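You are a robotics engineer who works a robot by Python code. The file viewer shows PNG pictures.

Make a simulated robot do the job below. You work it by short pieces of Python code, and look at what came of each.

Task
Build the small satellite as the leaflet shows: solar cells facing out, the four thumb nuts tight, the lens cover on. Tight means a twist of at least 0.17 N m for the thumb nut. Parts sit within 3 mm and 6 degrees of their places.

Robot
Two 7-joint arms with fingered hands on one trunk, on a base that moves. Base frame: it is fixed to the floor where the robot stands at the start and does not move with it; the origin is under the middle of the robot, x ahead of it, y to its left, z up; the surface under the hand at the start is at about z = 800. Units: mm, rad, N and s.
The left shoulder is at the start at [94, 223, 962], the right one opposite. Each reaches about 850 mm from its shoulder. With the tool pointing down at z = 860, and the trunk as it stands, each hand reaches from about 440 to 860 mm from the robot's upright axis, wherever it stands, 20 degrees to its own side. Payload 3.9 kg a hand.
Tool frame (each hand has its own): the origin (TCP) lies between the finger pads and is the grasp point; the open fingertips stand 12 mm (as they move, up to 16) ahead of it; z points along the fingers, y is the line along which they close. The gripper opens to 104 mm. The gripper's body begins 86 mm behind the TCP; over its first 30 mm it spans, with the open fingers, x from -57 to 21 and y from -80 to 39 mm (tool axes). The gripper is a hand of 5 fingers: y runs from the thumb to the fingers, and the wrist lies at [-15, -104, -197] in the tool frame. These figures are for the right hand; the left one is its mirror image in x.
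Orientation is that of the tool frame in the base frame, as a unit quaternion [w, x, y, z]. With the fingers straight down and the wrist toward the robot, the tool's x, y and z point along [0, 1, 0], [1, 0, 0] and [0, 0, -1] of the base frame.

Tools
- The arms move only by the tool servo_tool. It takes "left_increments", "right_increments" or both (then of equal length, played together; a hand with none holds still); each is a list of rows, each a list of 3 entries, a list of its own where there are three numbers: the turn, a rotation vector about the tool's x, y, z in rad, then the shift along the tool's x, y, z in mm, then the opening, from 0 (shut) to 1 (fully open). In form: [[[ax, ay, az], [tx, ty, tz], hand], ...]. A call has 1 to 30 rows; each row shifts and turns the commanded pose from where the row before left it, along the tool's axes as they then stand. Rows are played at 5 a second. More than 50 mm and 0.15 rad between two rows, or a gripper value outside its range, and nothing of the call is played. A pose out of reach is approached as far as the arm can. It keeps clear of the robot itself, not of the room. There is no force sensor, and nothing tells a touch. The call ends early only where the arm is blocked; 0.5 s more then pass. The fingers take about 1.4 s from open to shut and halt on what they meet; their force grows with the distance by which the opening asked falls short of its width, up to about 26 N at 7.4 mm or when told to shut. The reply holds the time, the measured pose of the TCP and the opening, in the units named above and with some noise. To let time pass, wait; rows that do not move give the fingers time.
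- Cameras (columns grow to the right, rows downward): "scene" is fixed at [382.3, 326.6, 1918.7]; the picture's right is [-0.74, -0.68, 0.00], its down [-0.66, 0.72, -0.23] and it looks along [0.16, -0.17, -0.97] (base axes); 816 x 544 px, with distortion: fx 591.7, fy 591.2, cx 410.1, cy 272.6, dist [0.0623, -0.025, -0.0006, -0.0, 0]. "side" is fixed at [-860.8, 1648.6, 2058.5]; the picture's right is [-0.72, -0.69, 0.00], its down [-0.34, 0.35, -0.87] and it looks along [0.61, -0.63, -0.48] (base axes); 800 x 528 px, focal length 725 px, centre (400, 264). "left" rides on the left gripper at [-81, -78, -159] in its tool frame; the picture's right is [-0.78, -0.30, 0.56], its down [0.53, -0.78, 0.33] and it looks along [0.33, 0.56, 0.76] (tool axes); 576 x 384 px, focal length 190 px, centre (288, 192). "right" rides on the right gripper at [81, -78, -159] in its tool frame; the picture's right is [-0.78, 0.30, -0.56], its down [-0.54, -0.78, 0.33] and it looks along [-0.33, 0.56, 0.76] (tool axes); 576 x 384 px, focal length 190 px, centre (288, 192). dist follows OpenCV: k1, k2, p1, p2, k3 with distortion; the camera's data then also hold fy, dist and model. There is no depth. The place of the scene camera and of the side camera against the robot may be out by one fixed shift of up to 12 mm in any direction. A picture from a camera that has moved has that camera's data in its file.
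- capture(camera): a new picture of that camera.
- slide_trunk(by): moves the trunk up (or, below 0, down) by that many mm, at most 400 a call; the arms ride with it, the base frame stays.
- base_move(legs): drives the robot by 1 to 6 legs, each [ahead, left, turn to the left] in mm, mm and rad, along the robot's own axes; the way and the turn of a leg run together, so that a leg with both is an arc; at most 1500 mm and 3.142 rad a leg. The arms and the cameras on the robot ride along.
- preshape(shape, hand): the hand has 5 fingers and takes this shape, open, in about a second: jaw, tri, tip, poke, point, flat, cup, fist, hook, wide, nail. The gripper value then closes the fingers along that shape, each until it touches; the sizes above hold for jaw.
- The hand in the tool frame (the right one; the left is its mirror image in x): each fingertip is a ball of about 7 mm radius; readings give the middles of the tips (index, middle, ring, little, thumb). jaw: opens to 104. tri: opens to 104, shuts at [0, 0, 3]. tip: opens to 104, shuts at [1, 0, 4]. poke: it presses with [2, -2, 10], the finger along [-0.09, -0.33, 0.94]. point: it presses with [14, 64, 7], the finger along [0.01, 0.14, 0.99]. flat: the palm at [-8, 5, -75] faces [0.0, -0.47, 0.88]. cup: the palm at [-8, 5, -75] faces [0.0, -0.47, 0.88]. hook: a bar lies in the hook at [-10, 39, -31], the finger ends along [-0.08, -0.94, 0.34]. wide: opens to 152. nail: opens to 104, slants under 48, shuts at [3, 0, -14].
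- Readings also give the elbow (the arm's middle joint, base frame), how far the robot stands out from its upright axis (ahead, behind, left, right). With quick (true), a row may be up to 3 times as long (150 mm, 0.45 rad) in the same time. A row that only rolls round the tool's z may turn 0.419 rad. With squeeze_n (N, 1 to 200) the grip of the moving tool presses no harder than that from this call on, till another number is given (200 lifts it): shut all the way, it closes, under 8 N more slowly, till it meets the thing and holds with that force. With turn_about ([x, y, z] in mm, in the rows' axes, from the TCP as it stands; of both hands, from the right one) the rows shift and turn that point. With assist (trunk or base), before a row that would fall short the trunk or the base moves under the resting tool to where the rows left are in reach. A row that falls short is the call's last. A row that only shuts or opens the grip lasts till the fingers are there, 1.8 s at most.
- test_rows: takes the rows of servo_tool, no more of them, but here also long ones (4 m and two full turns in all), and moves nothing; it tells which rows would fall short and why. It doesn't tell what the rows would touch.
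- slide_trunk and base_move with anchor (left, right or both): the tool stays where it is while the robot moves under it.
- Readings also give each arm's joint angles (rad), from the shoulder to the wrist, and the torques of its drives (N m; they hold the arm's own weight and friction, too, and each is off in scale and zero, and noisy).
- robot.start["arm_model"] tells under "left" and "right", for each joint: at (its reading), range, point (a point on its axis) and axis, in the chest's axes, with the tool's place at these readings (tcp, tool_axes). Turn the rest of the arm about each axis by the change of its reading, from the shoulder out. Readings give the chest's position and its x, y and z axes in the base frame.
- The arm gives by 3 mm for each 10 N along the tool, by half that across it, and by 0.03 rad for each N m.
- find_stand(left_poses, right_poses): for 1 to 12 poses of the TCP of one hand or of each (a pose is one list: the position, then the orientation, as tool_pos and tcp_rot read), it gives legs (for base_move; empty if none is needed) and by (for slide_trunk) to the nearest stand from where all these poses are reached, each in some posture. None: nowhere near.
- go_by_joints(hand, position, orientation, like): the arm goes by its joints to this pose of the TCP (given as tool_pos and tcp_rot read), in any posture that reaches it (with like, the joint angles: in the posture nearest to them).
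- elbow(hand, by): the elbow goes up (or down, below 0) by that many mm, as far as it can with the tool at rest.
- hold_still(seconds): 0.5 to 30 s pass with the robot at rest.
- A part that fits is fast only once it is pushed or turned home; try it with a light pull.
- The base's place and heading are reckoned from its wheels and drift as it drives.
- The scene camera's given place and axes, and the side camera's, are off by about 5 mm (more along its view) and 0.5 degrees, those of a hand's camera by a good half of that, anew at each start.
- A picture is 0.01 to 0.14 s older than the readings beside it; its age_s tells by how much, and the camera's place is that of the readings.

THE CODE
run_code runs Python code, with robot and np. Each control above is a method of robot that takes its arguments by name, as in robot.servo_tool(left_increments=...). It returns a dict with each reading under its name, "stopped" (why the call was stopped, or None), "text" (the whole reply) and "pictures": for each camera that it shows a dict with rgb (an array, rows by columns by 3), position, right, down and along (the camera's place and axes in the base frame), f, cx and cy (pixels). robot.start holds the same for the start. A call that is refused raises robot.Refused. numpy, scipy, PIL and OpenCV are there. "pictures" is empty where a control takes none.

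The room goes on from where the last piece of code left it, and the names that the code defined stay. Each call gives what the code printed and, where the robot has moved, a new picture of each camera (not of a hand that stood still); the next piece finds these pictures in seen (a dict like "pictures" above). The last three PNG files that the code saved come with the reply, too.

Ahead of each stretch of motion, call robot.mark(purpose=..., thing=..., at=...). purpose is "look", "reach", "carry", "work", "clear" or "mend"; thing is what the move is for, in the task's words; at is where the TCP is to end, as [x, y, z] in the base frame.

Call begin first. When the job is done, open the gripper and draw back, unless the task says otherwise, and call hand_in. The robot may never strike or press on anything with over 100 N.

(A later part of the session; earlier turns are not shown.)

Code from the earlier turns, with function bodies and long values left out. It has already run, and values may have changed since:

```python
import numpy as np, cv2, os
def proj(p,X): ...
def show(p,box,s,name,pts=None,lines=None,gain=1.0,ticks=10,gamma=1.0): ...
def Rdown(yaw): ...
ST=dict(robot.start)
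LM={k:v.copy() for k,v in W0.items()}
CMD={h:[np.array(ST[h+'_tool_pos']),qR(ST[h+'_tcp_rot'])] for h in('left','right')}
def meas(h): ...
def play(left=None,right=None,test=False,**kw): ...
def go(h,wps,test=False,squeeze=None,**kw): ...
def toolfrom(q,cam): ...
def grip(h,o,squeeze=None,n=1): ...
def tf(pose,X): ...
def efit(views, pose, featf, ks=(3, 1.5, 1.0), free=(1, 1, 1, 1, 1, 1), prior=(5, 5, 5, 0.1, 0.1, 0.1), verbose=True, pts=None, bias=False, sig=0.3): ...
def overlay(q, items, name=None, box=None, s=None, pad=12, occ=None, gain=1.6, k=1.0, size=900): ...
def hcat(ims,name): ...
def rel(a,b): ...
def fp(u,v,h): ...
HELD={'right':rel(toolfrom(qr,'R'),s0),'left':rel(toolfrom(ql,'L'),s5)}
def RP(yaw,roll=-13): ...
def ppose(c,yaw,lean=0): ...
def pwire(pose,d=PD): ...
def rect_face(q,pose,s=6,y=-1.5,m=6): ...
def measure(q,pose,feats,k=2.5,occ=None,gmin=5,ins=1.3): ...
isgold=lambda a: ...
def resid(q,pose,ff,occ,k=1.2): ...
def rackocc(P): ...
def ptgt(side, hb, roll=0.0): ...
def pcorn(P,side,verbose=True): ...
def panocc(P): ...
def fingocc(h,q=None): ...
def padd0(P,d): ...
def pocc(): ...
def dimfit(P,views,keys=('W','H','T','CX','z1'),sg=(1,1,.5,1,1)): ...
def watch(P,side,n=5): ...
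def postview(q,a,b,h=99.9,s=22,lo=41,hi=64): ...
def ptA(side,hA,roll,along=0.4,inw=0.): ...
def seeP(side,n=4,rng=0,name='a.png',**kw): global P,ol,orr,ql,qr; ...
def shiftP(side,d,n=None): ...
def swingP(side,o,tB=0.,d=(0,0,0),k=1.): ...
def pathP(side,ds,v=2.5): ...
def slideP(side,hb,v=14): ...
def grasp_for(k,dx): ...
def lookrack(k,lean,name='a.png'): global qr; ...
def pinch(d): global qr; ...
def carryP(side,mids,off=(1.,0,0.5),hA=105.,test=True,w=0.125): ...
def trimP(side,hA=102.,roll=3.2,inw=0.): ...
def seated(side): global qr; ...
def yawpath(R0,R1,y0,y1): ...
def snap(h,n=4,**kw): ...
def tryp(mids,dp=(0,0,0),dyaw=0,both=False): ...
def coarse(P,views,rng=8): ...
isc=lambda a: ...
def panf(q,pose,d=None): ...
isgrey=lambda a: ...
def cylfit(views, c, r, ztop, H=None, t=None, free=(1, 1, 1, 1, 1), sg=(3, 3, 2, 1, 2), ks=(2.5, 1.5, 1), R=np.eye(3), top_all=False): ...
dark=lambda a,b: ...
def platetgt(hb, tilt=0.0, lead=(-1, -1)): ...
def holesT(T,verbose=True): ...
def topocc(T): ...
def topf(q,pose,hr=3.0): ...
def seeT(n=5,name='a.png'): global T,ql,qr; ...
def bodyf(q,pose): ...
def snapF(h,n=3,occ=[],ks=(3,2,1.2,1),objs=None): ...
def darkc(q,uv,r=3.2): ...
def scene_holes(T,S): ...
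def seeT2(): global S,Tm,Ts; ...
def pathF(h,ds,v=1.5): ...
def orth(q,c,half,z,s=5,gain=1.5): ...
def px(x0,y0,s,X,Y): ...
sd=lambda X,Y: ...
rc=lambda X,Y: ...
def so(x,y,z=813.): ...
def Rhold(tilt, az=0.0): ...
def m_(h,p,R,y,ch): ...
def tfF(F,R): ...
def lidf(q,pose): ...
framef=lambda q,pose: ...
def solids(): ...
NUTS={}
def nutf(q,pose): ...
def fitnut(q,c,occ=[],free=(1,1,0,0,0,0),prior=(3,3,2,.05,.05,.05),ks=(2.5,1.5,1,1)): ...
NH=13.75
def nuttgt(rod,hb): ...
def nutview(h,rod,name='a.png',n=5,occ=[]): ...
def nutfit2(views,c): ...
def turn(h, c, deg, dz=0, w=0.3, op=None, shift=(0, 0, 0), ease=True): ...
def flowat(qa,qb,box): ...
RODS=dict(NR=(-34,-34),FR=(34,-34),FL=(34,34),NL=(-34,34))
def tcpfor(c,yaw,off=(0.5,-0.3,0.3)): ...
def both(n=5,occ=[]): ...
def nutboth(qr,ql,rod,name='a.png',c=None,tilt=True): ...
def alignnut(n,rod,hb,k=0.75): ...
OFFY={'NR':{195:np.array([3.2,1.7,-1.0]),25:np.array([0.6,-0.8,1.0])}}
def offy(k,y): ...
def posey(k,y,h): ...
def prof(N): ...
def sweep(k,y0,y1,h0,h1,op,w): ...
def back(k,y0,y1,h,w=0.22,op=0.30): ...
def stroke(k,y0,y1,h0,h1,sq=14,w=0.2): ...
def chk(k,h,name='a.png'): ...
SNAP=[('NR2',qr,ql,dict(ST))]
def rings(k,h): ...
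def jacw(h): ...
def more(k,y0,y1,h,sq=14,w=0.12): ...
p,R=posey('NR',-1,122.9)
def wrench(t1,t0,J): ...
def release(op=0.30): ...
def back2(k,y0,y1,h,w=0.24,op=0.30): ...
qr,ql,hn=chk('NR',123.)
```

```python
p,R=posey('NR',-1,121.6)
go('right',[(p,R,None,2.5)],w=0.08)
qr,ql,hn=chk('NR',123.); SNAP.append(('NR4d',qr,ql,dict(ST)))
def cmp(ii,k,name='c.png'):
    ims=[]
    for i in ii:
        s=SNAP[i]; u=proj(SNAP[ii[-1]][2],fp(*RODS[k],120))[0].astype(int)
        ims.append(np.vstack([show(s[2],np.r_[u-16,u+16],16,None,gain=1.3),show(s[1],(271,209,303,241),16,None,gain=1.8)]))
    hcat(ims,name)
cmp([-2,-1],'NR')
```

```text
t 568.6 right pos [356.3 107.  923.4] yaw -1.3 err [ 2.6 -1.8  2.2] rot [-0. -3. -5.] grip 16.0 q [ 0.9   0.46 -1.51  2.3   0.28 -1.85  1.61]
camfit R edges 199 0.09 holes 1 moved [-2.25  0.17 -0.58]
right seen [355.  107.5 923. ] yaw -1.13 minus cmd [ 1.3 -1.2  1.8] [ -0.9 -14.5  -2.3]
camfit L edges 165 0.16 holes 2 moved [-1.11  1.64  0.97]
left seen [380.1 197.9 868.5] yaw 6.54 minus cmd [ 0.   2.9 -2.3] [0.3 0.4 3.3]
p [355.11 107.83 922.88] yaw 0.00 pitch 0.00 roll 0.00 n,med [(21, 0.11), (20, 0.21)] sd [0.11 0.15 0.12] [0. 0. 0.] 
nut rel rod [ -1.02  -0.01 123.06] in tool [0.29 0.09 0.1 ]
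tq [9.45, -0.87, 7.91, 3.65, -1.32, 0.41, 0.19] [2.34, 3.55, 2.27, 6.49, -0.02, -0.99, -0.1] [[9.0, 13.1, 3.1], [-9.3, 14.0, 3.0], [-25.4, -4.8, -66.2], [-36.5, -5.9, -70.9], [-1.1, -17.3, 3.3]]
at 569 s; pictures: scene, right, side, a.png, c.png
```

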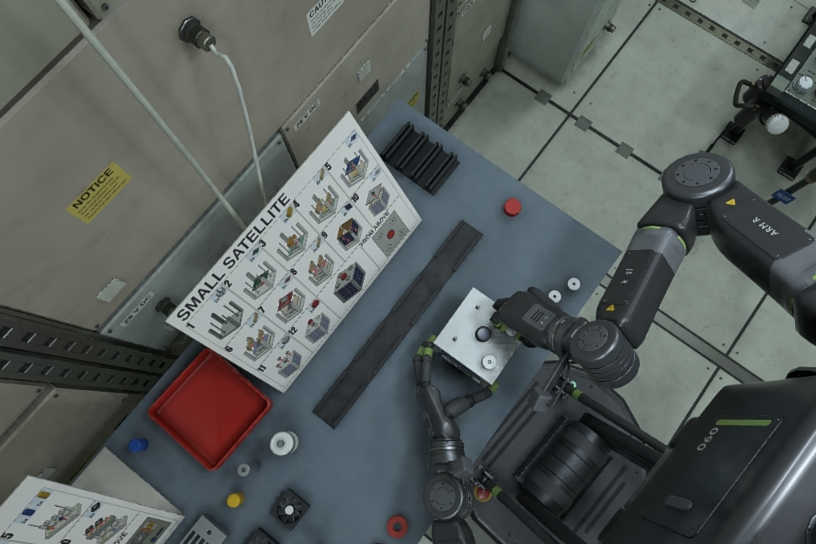

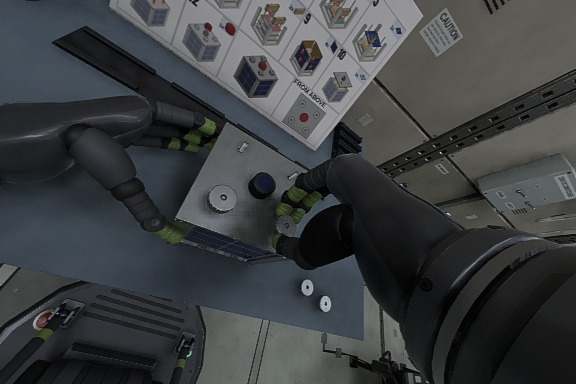

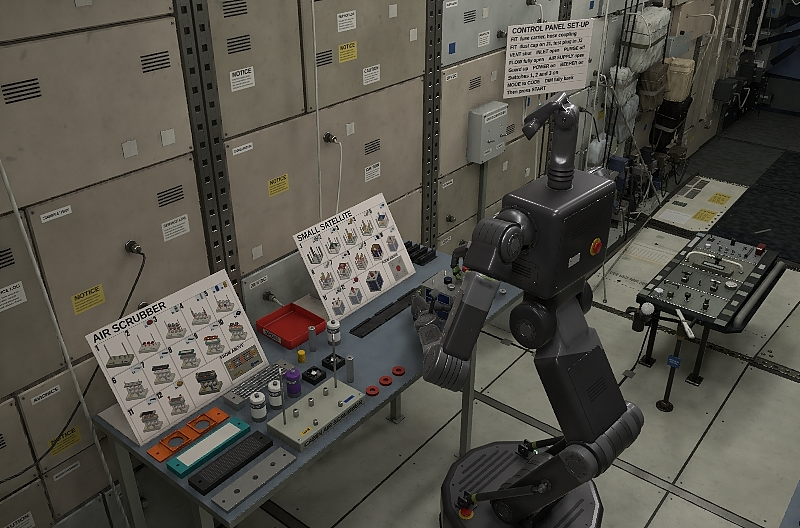

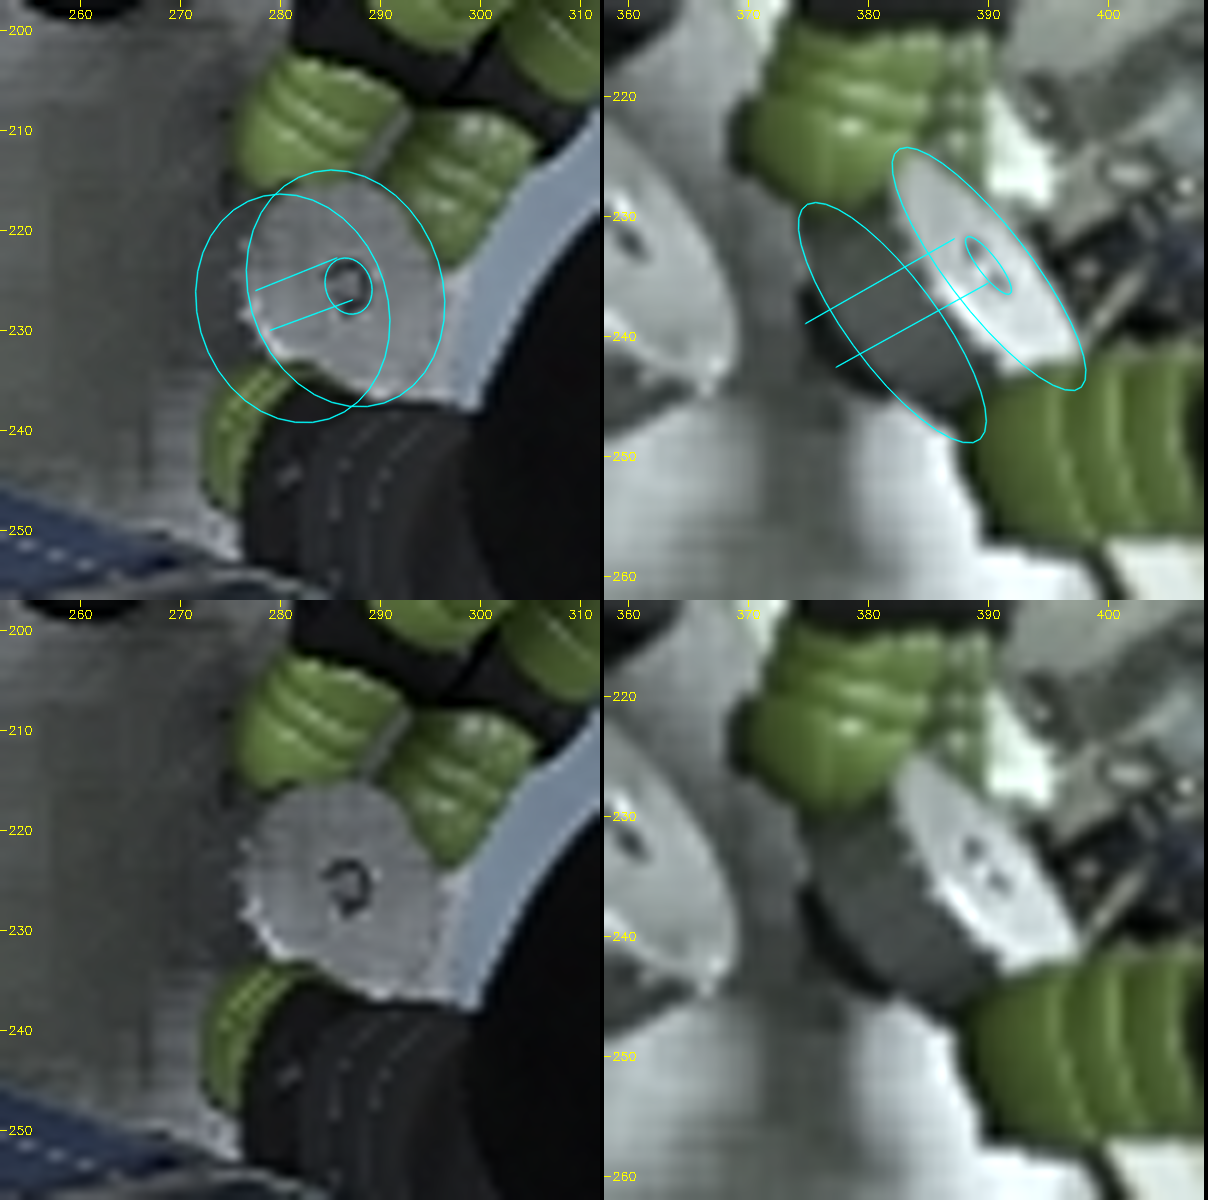

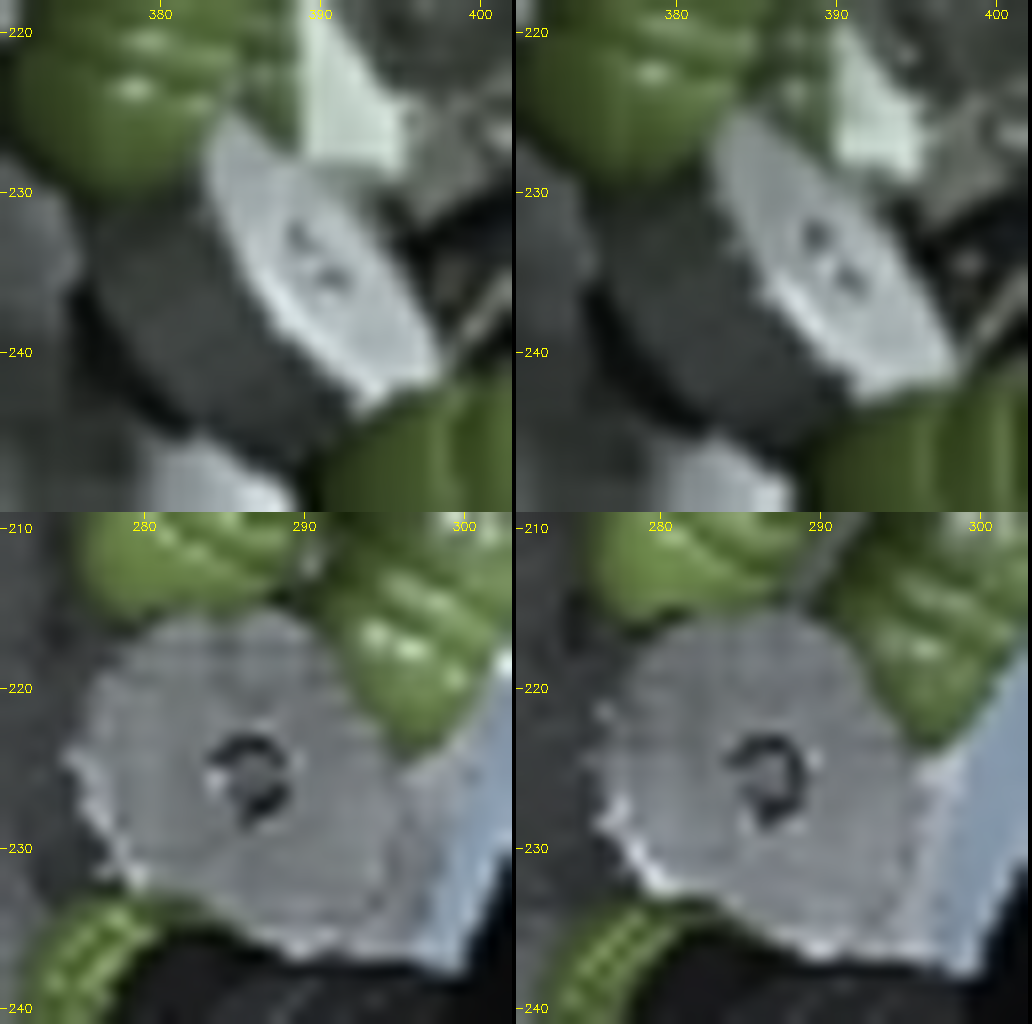

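```python
release()
OFFY['NR']={195:np.array([3.2,1.3,-0.5]),25:np.array([1.2,0.8,1.0])}
back2('NR',-1,210,122.6)
qr,ql,hn=chk('NR',123.,'b.png'); SNAP.append(('NR4b',qr,ql,dict(ST)))
stroke('NR',210,5,122.6,122.2,sq=18)
qr,ql,hn=chk('NR',122.5); SNAP.append(('NR5',qr,ql,dict(ST)))
cmp([-3,-2,-1],'NR')
```

```text
t 570.8 right pos [356.1 108.3 918.5] yaw -1.0 err [ 2.4 -0.5 -2.7] rot [-3.  0.  0.] grip 32.6 q [ 0.9   0.46 -1.51  2.29  0.28 -1.84  1.6 ]
[9.45, -0.87, 7.91, 3.65, -1.32, 0.41, 0.19] [8.65, 0.33, 6.39, 4.18, -0.85, 0.02, 0.05]
F [2.2 2.2 0.7] M [-0.022  0.037 -0.063] cw twist 0.063 +- 0.059
t 574.7 right pos [356.3 106.7 921. ] yaw -149.9 err [ 1.8 -0.3 -1.9] rot [0. 0. 2.] grip 30.7 q [ 1.41  0.18 -1.82  1.54  1.9  -1.72 -2.3 ]
camfit R edges 245 0.12 holes 2 moved [ 0.42  0.81 -0.07]
right seen [356.9 109.1 919.7] yaw -149.61 minus cmd [ 2.4  2.1 -3.2] [ 5.4 -2.5  6.8]
camfit L edges 141 0.12 holes 2 moved [-1.2   1.49  1.02]
left seen [380.2 198.  867.6] yaw 6.46 minus cmd [ 0.1  3.  -3.3] [-2.6 -3.8  1.9]
p [355.78 106.88 922.16] yaw 0.00 pitch 0.00 roll 0.00 n,med [(45, 0.23), (47, 0.3)] sd [0.09 0.1  0.07] [0. 0. 0.] 
nut rel rod [ -0.46  -1.03 122.35] in tool [ 1.31  2.06 -2.48]
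tq [12.6, -1.13, 7.66, 0.81, 0.61, -0.43, 0.01] [2.19, 4.29, 2.53, 4.8, 0.0, -0.08, -0.08] [[9.5, 23.8, 4.5], [-8.3, 23.1, 4.5], [-25.5, -6.9, -56.5], [-36.1, -8.3, -62.7], [1.4, -23.1, 2.2]]
t 579.6 right pos [354.1 106.  919. ] yaw 4.9 err [ 0.7 -1.5 -2. ] rot [ 6. -8. -1.] grip 14.8 q [ 0.96  0.52 -1.58  2.32  0.31 -1.73  1.58]
camfit R edges 207 0.13 holes 2 moved [-1.99  1.33 -2.25]
right seen [353.6 106.8 920. ] yaw 5.00 minus cmd [ 0.2 -0.7 -1. ] [  3.8 -18.7   0. ]
camfit L edges 165 0.1 holes 2 moved [-1.43  1.71  0.37]
left seen [380.  197.9 868.6] yaw 6.52 minus cmd [-0.1  2.9 -2.2] [ 0.1 -0.9  2.9]
p [355.47 106.83 921.97] yaw 0.00 pitch 0.00 roll 0.00 n,med [(22, 0.31), (17, 0.27)] sd [0.18 0.16 0.16] [0. 0. 0.] 
nut rel rod [ -0.77  -1.04 122.15] in tool [-0.17  1.87 -1.9 ]
tq [9.23, -0.95, 8.91, 5.11, -1.36, 0.45, 0.15] [2.75, 3.16, 2.18, 6.36, 0.02, -0.68, -0.08] [[10.1, 13.2, 4.3], [-9.0, 14.8, 2.6], [-25.1, -4.9, -64.5], [-37.4, -4.7, -71.6], [-0.1, -14.7, 3.5]]
at 580 s; pictures: scene, right, side, b.png, a.png, c.png
```

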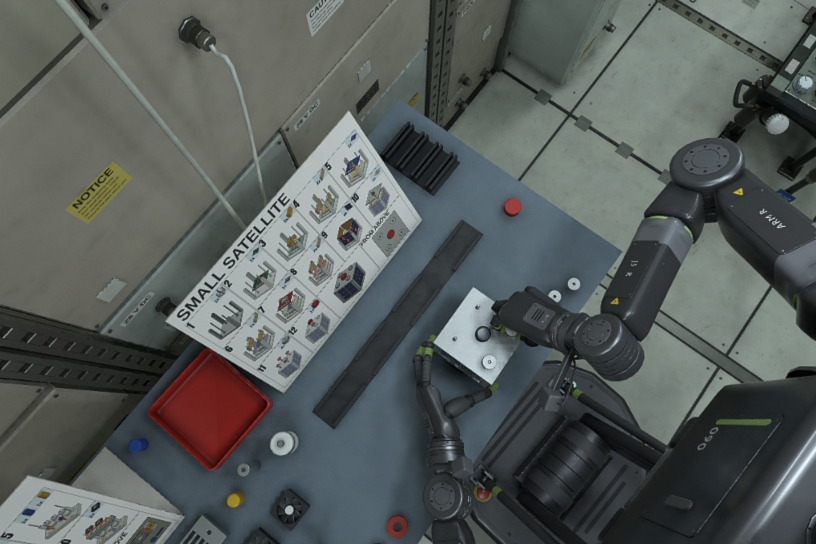

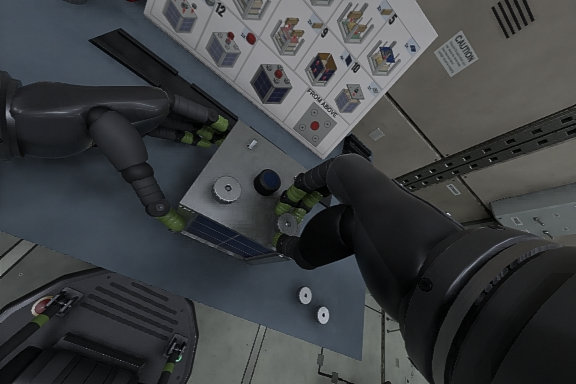

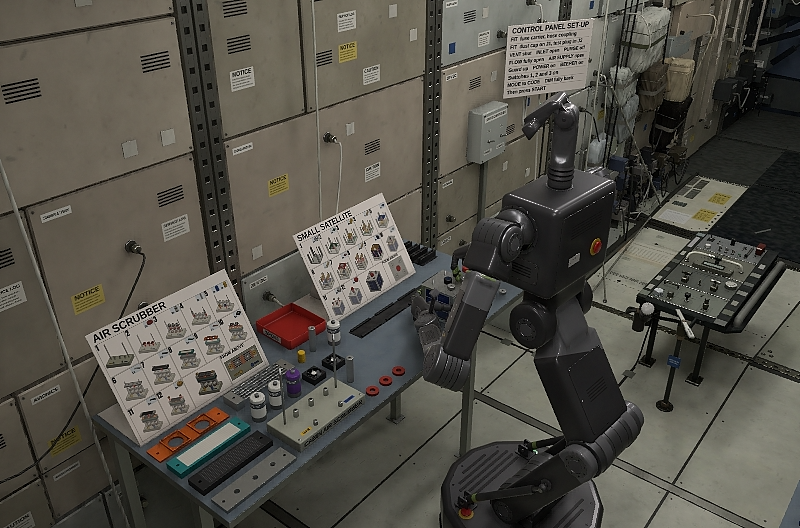

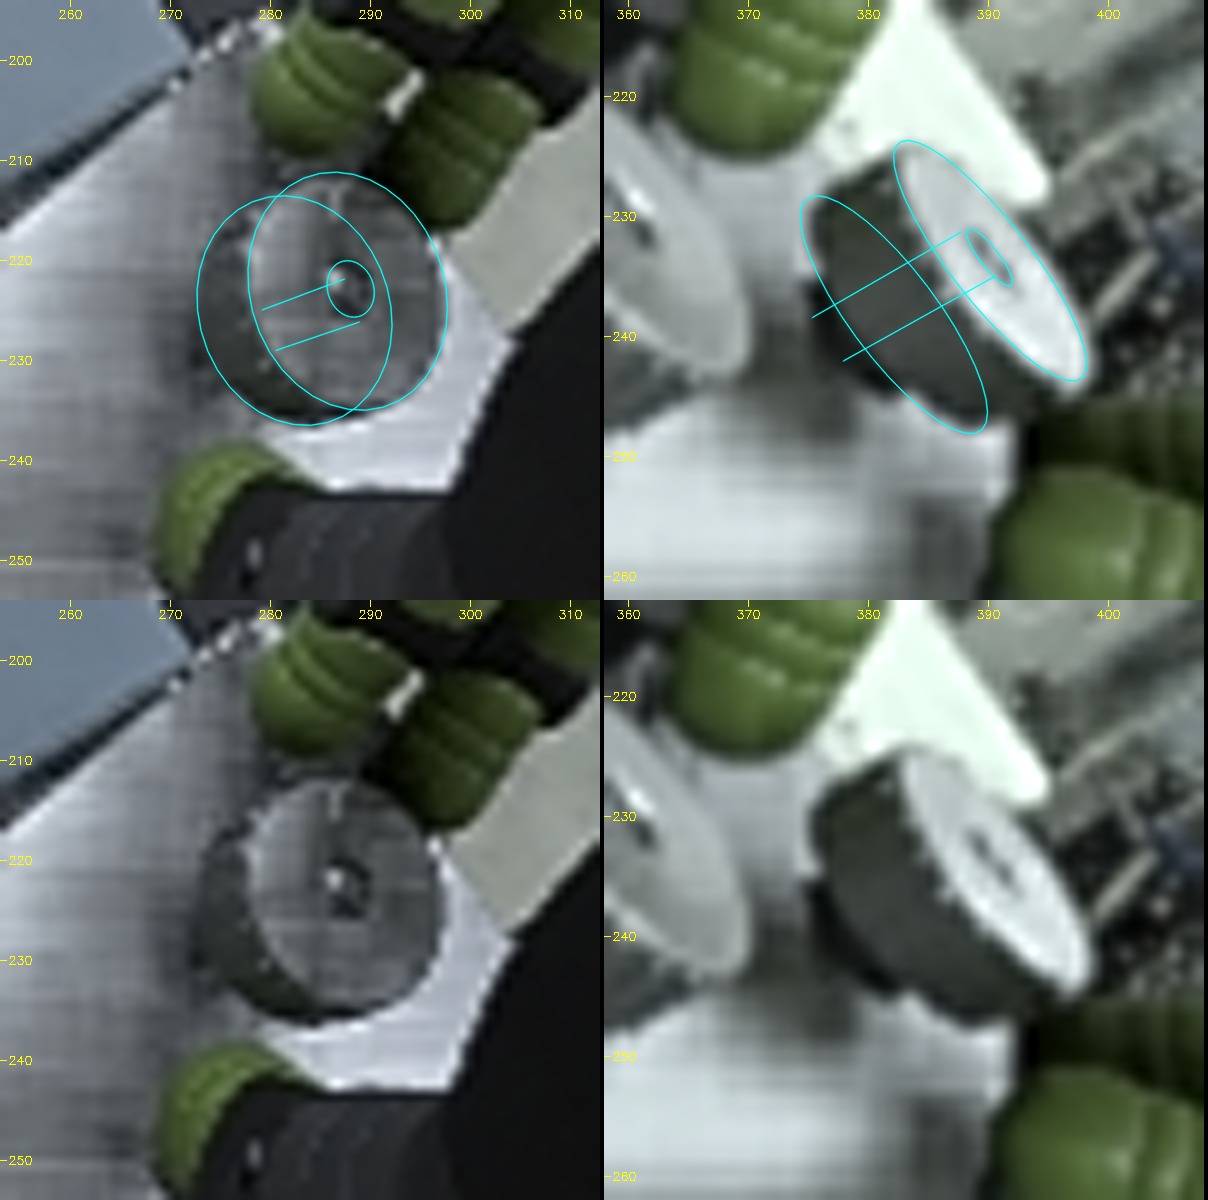

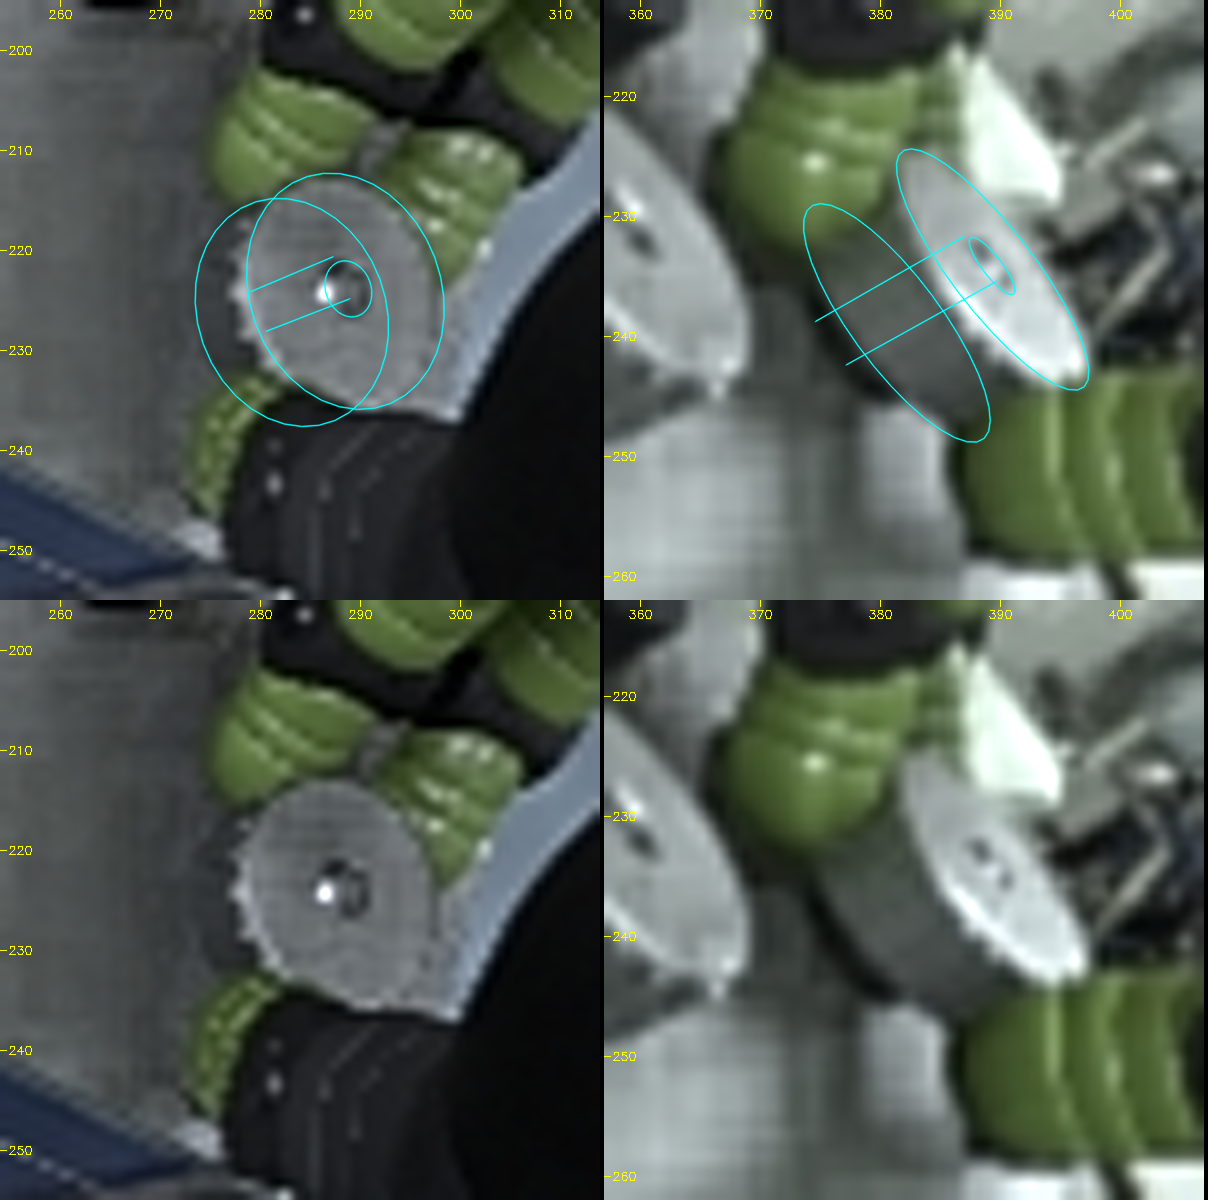

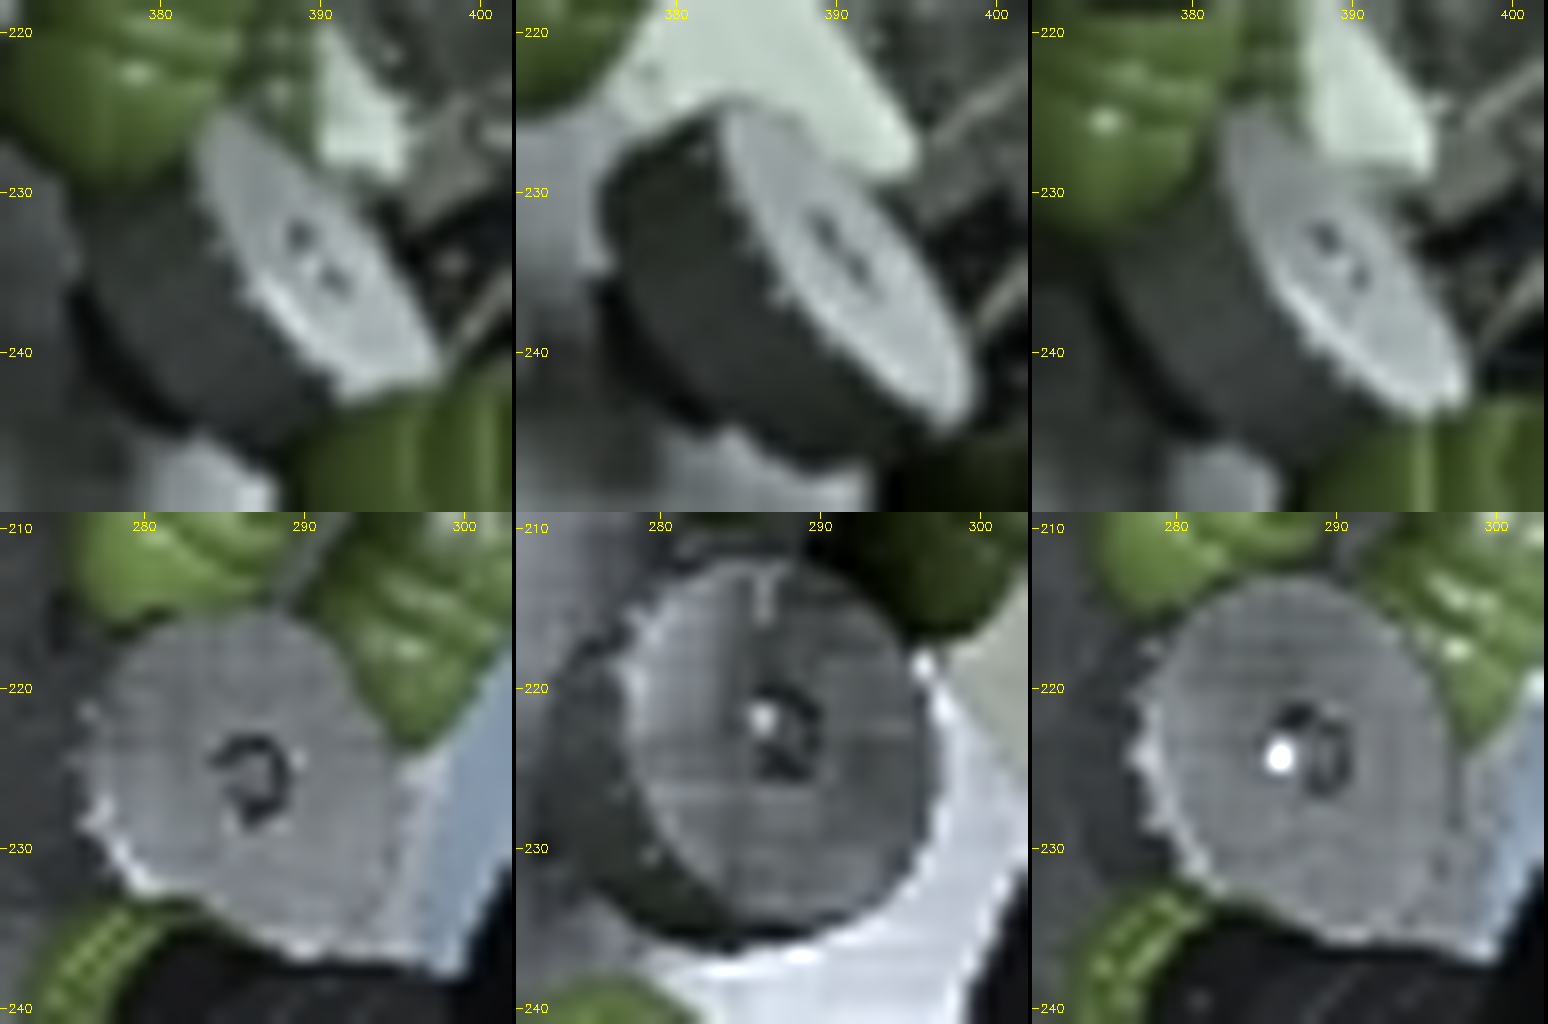

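```python
robot.mark(purpose='clear',thing='thumb nut',at=(CMD['right'][0]+[0,0,25]).round(1).tolist())
release()
NUTS['NR']=fp(*RODS['NR'],122.25); TURNED={'NL':132,'NR':967}
print(LM['nut2'],LM['nut3'])
p0=CMD['right'][0]; R2=Rdown(150); p2=np.array([LM['nut2'][0],LM['nut2'][1],834.])-R2@[-0.5,0.5,0]-[2.,0.5,0]
wps=[(p0+[0,0,26],None,None,12),(np.array([344,35,936.]),Rdown(62),0.35,28),(np.array([335,-14,885.]),Rdown(120),None,28),(p2,R2,None,18)]
robot.mark(purpose='reach',thing='thumb nut',at=p2.round(1).tolist())
go('right',wps,blend=20,w=0.148)
def leftocc():
    p,R=meas('left'); T=np.array(ST['left_fingertips']); o=[]
    for i in range(4): o+=[('cap',p+R@T[i],p+R@(T[i]+[0,10,-45]),11)]
    o+=[('cap',p+R@T[4],p+R@(T[4]+[0,0,-35]),12),('cap',p+R@(T[4]+[0,0,-35]),p+R@[0,-45,-110],20),('cap',p+R@[15,50,-60],p+R@[15,-100,-200],42)]
    return o
def both(n=5,occ=[]):
    qr=snapF('right',n,occ+leftocc()); ql=snapF('left',n,fingocc('right',qr)+occ); return qr,ql
qr,ql=both()
n2=fitnut(qr,[LM['nut2'][0],LM['nut2'][1],813.5],fingocc('right',qr)); print('nut in tool',rel(toolfrom(qr,'R'),n2)[0].round(2))
overlay(qr,[(n2,nutf(qr,n2))],'a.png',pad=35,size=700);
```

```text
t 581.1 right pos [354.8 106.6 919.6] yaw 4.9 err [ 1.4 -0.9 -1.4] rot [ 0. -3. -1.] grip 31.0 q [ 0.96  0.51 -1.57  2.31  0.32 -1.74  1.58]
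[9.23, -0.95, 8.91, 5.11, -1.36, 0.45, 0.15] [8.79, 0.62, 6.81, 3.99, -0.82, 0.02, 0.01]
F [-0.2  1.9  4.8] M [-0.009  0.    -0.049] cw twist 0.049 +- 0.059
[334.10709174 -19.60540146 813.56640932] [322.84816372 -62.99129303 813.52489532]
t 585.7 right pos [333.4 -24.3 832.3] yaw 150.1 err [ 1.1 -3.5 -1.7] rot [3. 2. 2.] grip 35.4 q [ 1.22  0.77 -1.83  1.7   1.92 -1.21 -1.85]
camfit R edges 73 0.13 holes 2 moved [ 0.27 -1.84  2.25]
right seen [335.5 -22.2 835.3] yaw 149.79 minus cmd [ 3.2 -1.4  1.3] [ 8.2  0.6 -3.7]
camfit L edges 171 0.1 holes 1 moved [-0.95  2.25  0.17]
left seen [380.2 198.  868.4] yaw 6.52 minus cmd [ 0.1  3.  -2.4] [-0.  -1.2  2.9]
p [334.15 -19.09 813.5 ] yaw 0.00 pitch 0.00 roll 0.00 n,med [(41, 0.09)] sd [0.1  0.09 0.  ] [0. 0. 0.] 
nut in tool [-1.84  2.6  21.85]
at 586 s; pictures: scene, right, side, a.png
```

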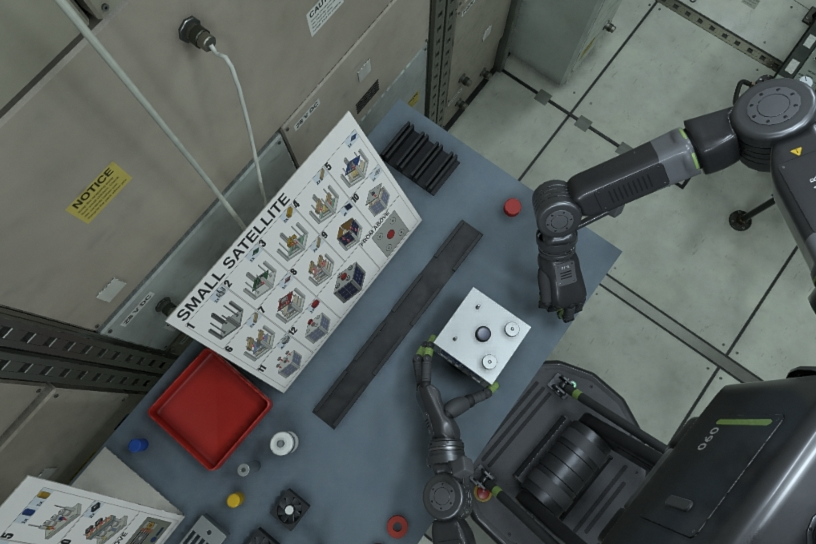

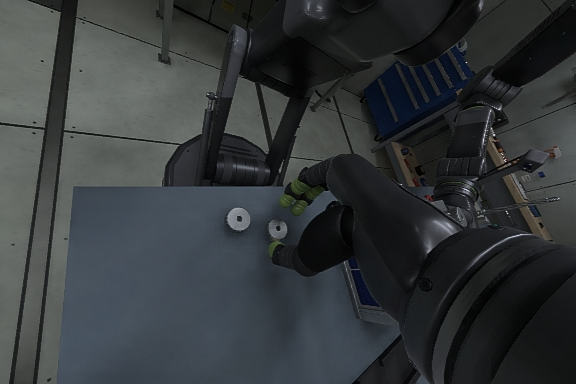

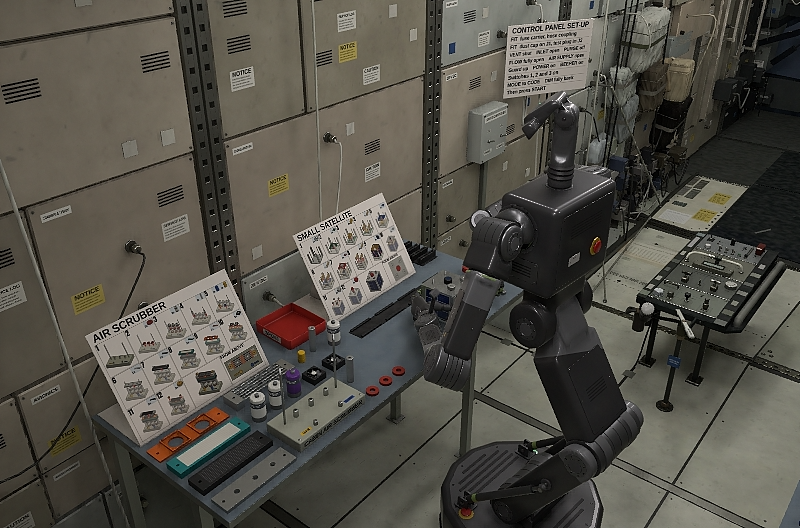

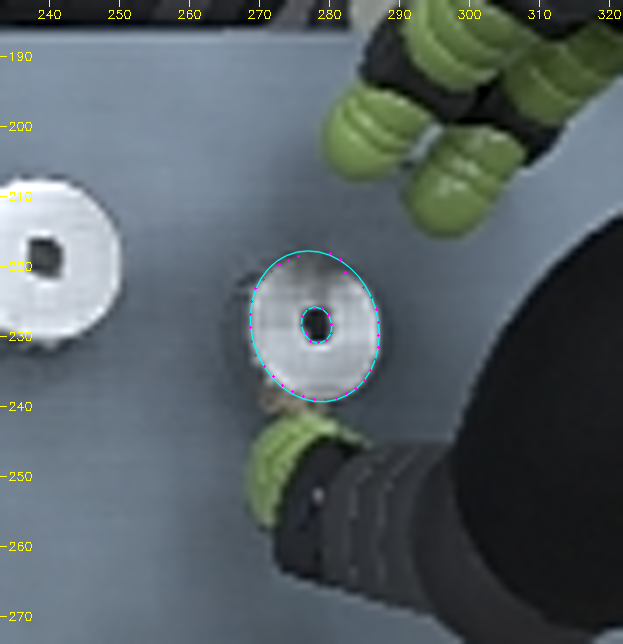

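```python
p0,R=CMD['right']; d=R@[-1.3,1.0,0]
go('right',[(p0+d+[0,0,-10],None,None,6),(p0+d+[0,0,-19.6],None,0.30,4)],blend=3)
qr,ql=both()
n2=efit([(qr,fingocc('right',qr))],(np.array([334.1,-19.3,813.5]),np.eye(3)),nutf,ks=(2.5,1.5,1,1),free=(1,1,1,0,0,0),prior=(3,3,3,.05,.05,.05)); print('nut in tool',rel(toolfrom(qr,'R'),n2)[0].round(2),proj(qr,n2[0]))
p,R=toolfrom(qr,'R'); T=[p+R@np.array(ST['right_fingertips'][i]) for i in(0,1,4)]
u=proj(ql,n2[0])[0]
cir=lambda q,c,r:proj(q,c+r*(np.cos(np.linspace(0,6.29,25))[:,None]*q['right']+np.sin(np.linspace(0,6.29,25))[:,None]*q['down']))
hcat([overlay(qr,[(n2,nutf(qr,n2))],None,pad=25,size=700),show(ql,np.r_[u-30,u+30],11,None,gain=1.5,lines=[cir(ql,t,7.5) for t in T])],'a.png'); print(ST['right_joint torques'])
```

```text
t 587.3 right pos [334.6 -19.7 812.8] yaw 150.0 err [ 2.5 -0.5 -1.6] rot [ 3. -1.  0.] grip 31.7 q [ 1.2   0.74 -1.86  1.66  1.92 -1.17 -1.88]
camfit R edges 87 0.17 holes 2 moved [ 0.15 -1.7   1.68]
right seen [336.  -20.7 815. ] yaw 149.96 minus cmd [ 3.9 -1.5  0.6] [ 5.8 -3.4 -0.7]
camfit L edges 172 0.11 holes 2 moved [-0.89  2.28  0.01]
left seen [380.2 197.9 868.4] yaw 6.48 minus cmd [ 0.1  3.  -2.4] [-0.2 -1.5  2.3]
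p [334.02 -18.82 813.09] yaw 0.00 pitch 0.00 roll 0.00 n,med [(48, 0.11)] sd [0.19 0.68 0.93] [0. 0. 0.] 
nut in tool [-0.58  2.63  1.93] [[287.2999534  224.19007984]]
[10.27, 1.8, 7.47, 2.17, 0.64, -0.15, 0.06]
at 587 s; pictures: scene, right, side, a.png
```

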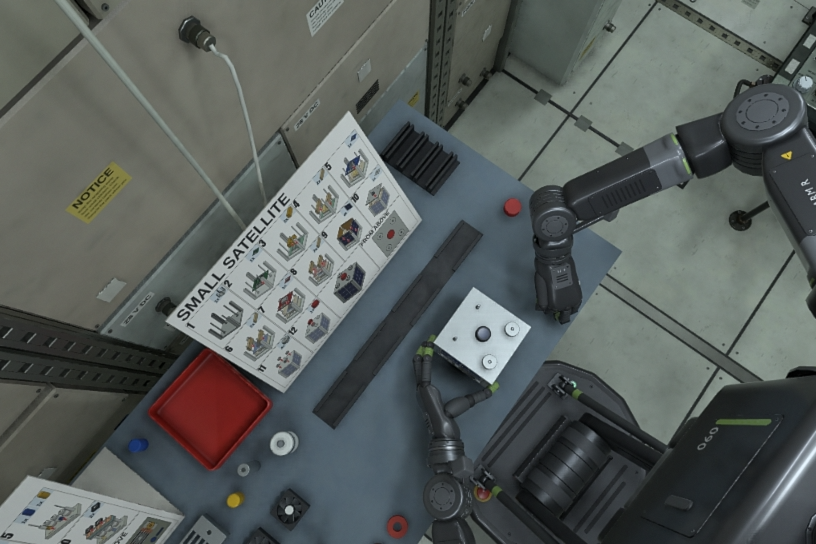

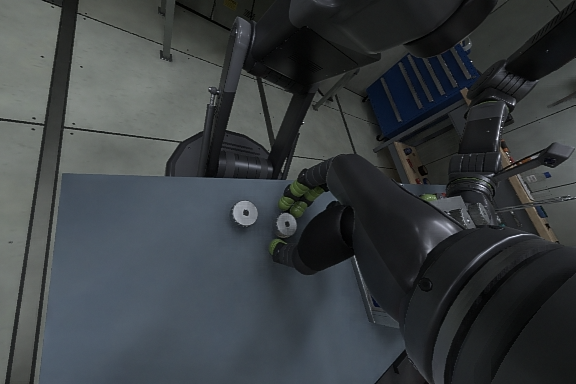

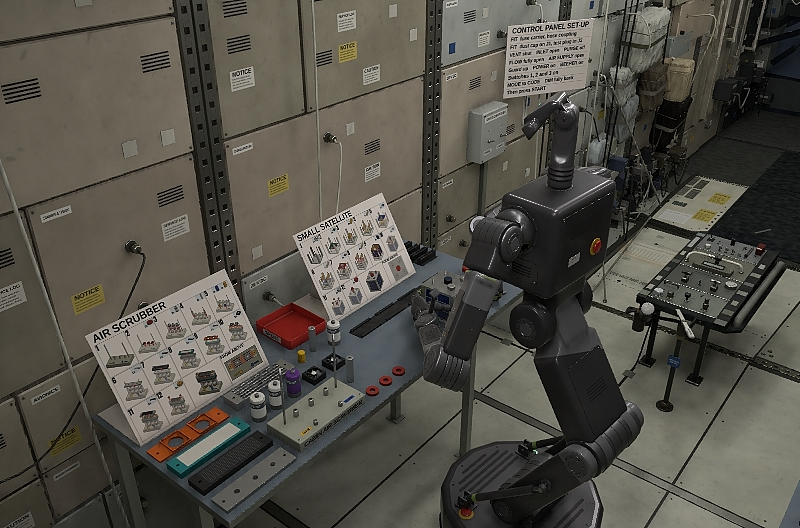

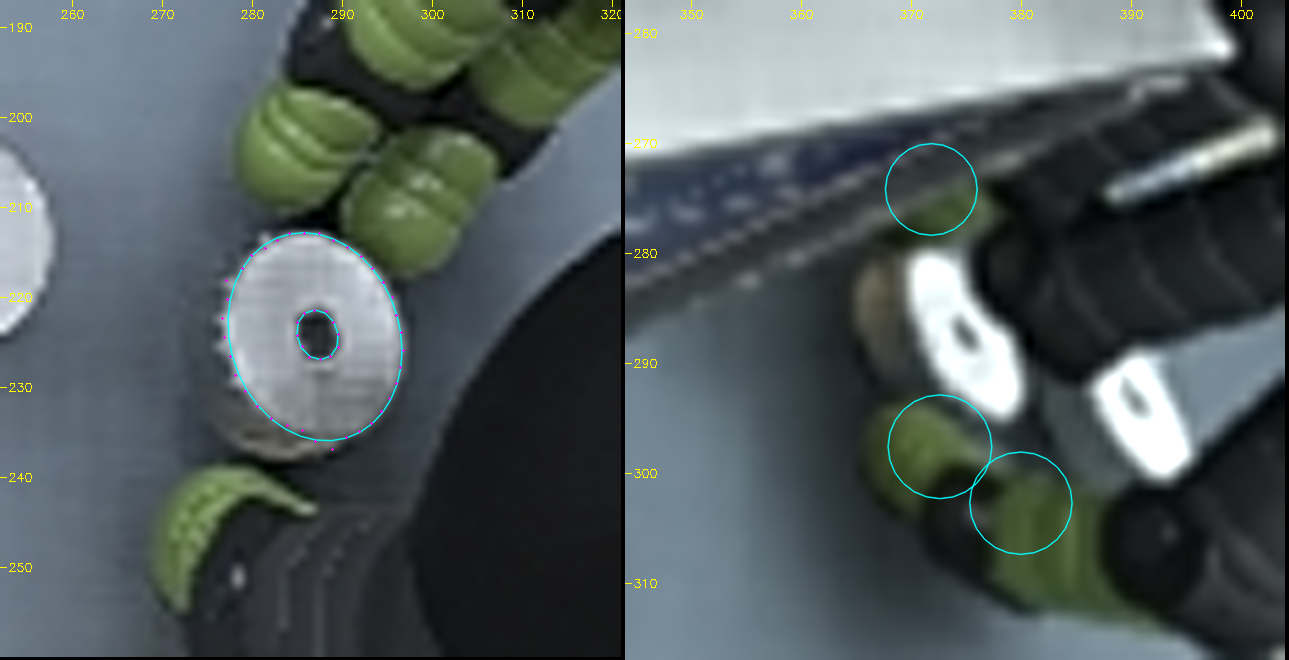

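```python
grip('right',0.,12); static=['nut3']
qr=snap('right',4); n2=fitnut(qr,tf(toolfrom(qr,'R'),np.array([[-0.5,1.6,0.5]]))[0],fingocc('right',qr)); print(rel(toolfrom(qr,'R'),n2)[0].round(2),proj(qr,n2[0]))
HELD['right']=(np.array([-0.5,1.6,0.2]),np.eye(3))
if 14<ST['right_grip_width']<18.5:
    p0=CMD['right'][0]; pH,RHh=tcpfor(fp(*RODS['FR'],122.8+4.5+NH),205,off=(3.2,1.2,0))
    wps=[(p0+[0,0,30],None,None,14),(np.array([365,15,925.]),Rdown(172),None,30),(np.array([400,75,952.]),Rdown(195),None,28),(pH,RHh,None,16)]
    robot.mark(purpose='carry',thing='thumb nut',at=pH.round(1).tolist())
    go('right',wps,blend=25)
    qr,ql=both(); n=nutboth(qr,ql,RODS['FR'])
```

```text
t 588.5 right pos [334.7 -19.9 812.8] yaw 149.8 err [ 2.6 -0.7 -1.6] rot [ 3. -1. -3.] grip 16.5 q [ 1.2   0.74 -1.86  1.66  1.92 -1.17 -1.88]
[[8.3, 12.4, 3.2], [-9.1, 13.8, 3.4], [-25.2, -7.0, -56.6], [-36.3, -7.6, -64.0], [-0.6, -17.5, 2.7]]
snap right 1 0.01 [-0.3  0.6 -0.1] [-1.1 -0.6 -0.2]
p [335.66 -19.58 812.34] yaw 0.00 pitch 0.00 roll 0.00 n,med [(22, 0.13)] sd [0.11 0.11 0.  ] [0. 0. 0.] 
[-0.21  0.06  0.5 ] [[287.03003626 225.9400563 ]]
t 592.1 right pos [424.  114.5 939.6] yaw -155.1 err [ 1.8  0.  -1.5] rot [ 0.  0. -2.] grip 14.0 q [ 1.45  0.11 -1.78  1.24  1.95 -1.82 -2.42]
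camfit R edges 200 0.08 holes 0 moved [ 1.41 -0.01 -1.54]
right seen [424.5 116.9 939.4] yaw -155.06 minus cmd [ 2.4  2.4 -1.6] [ 5.9 -3.4 -1.1]
camfit L edges 163 0.12 holes 1 moved [0.07 1.28 0.26]
left seen [380.5 197.9 867.3] yaw 6.32 minus cmd [ 0.3  2.9 -3.5] [-2.8 -2.6 -0.5]
p [423.94 116.88 939.5 ] yaw -0.03 pitch -1.51 roll 2.26 n,med [(20, 0.18), (17, 0.27)] sd [0.15 0.13 0.13] [1.1  1.27 0.  ] 
nut rel rod [  0.39   1.38 139.68] in tool [-0.2   0.56 -0.06]
at 592 s; pictures: scene, right, side, a.png
```

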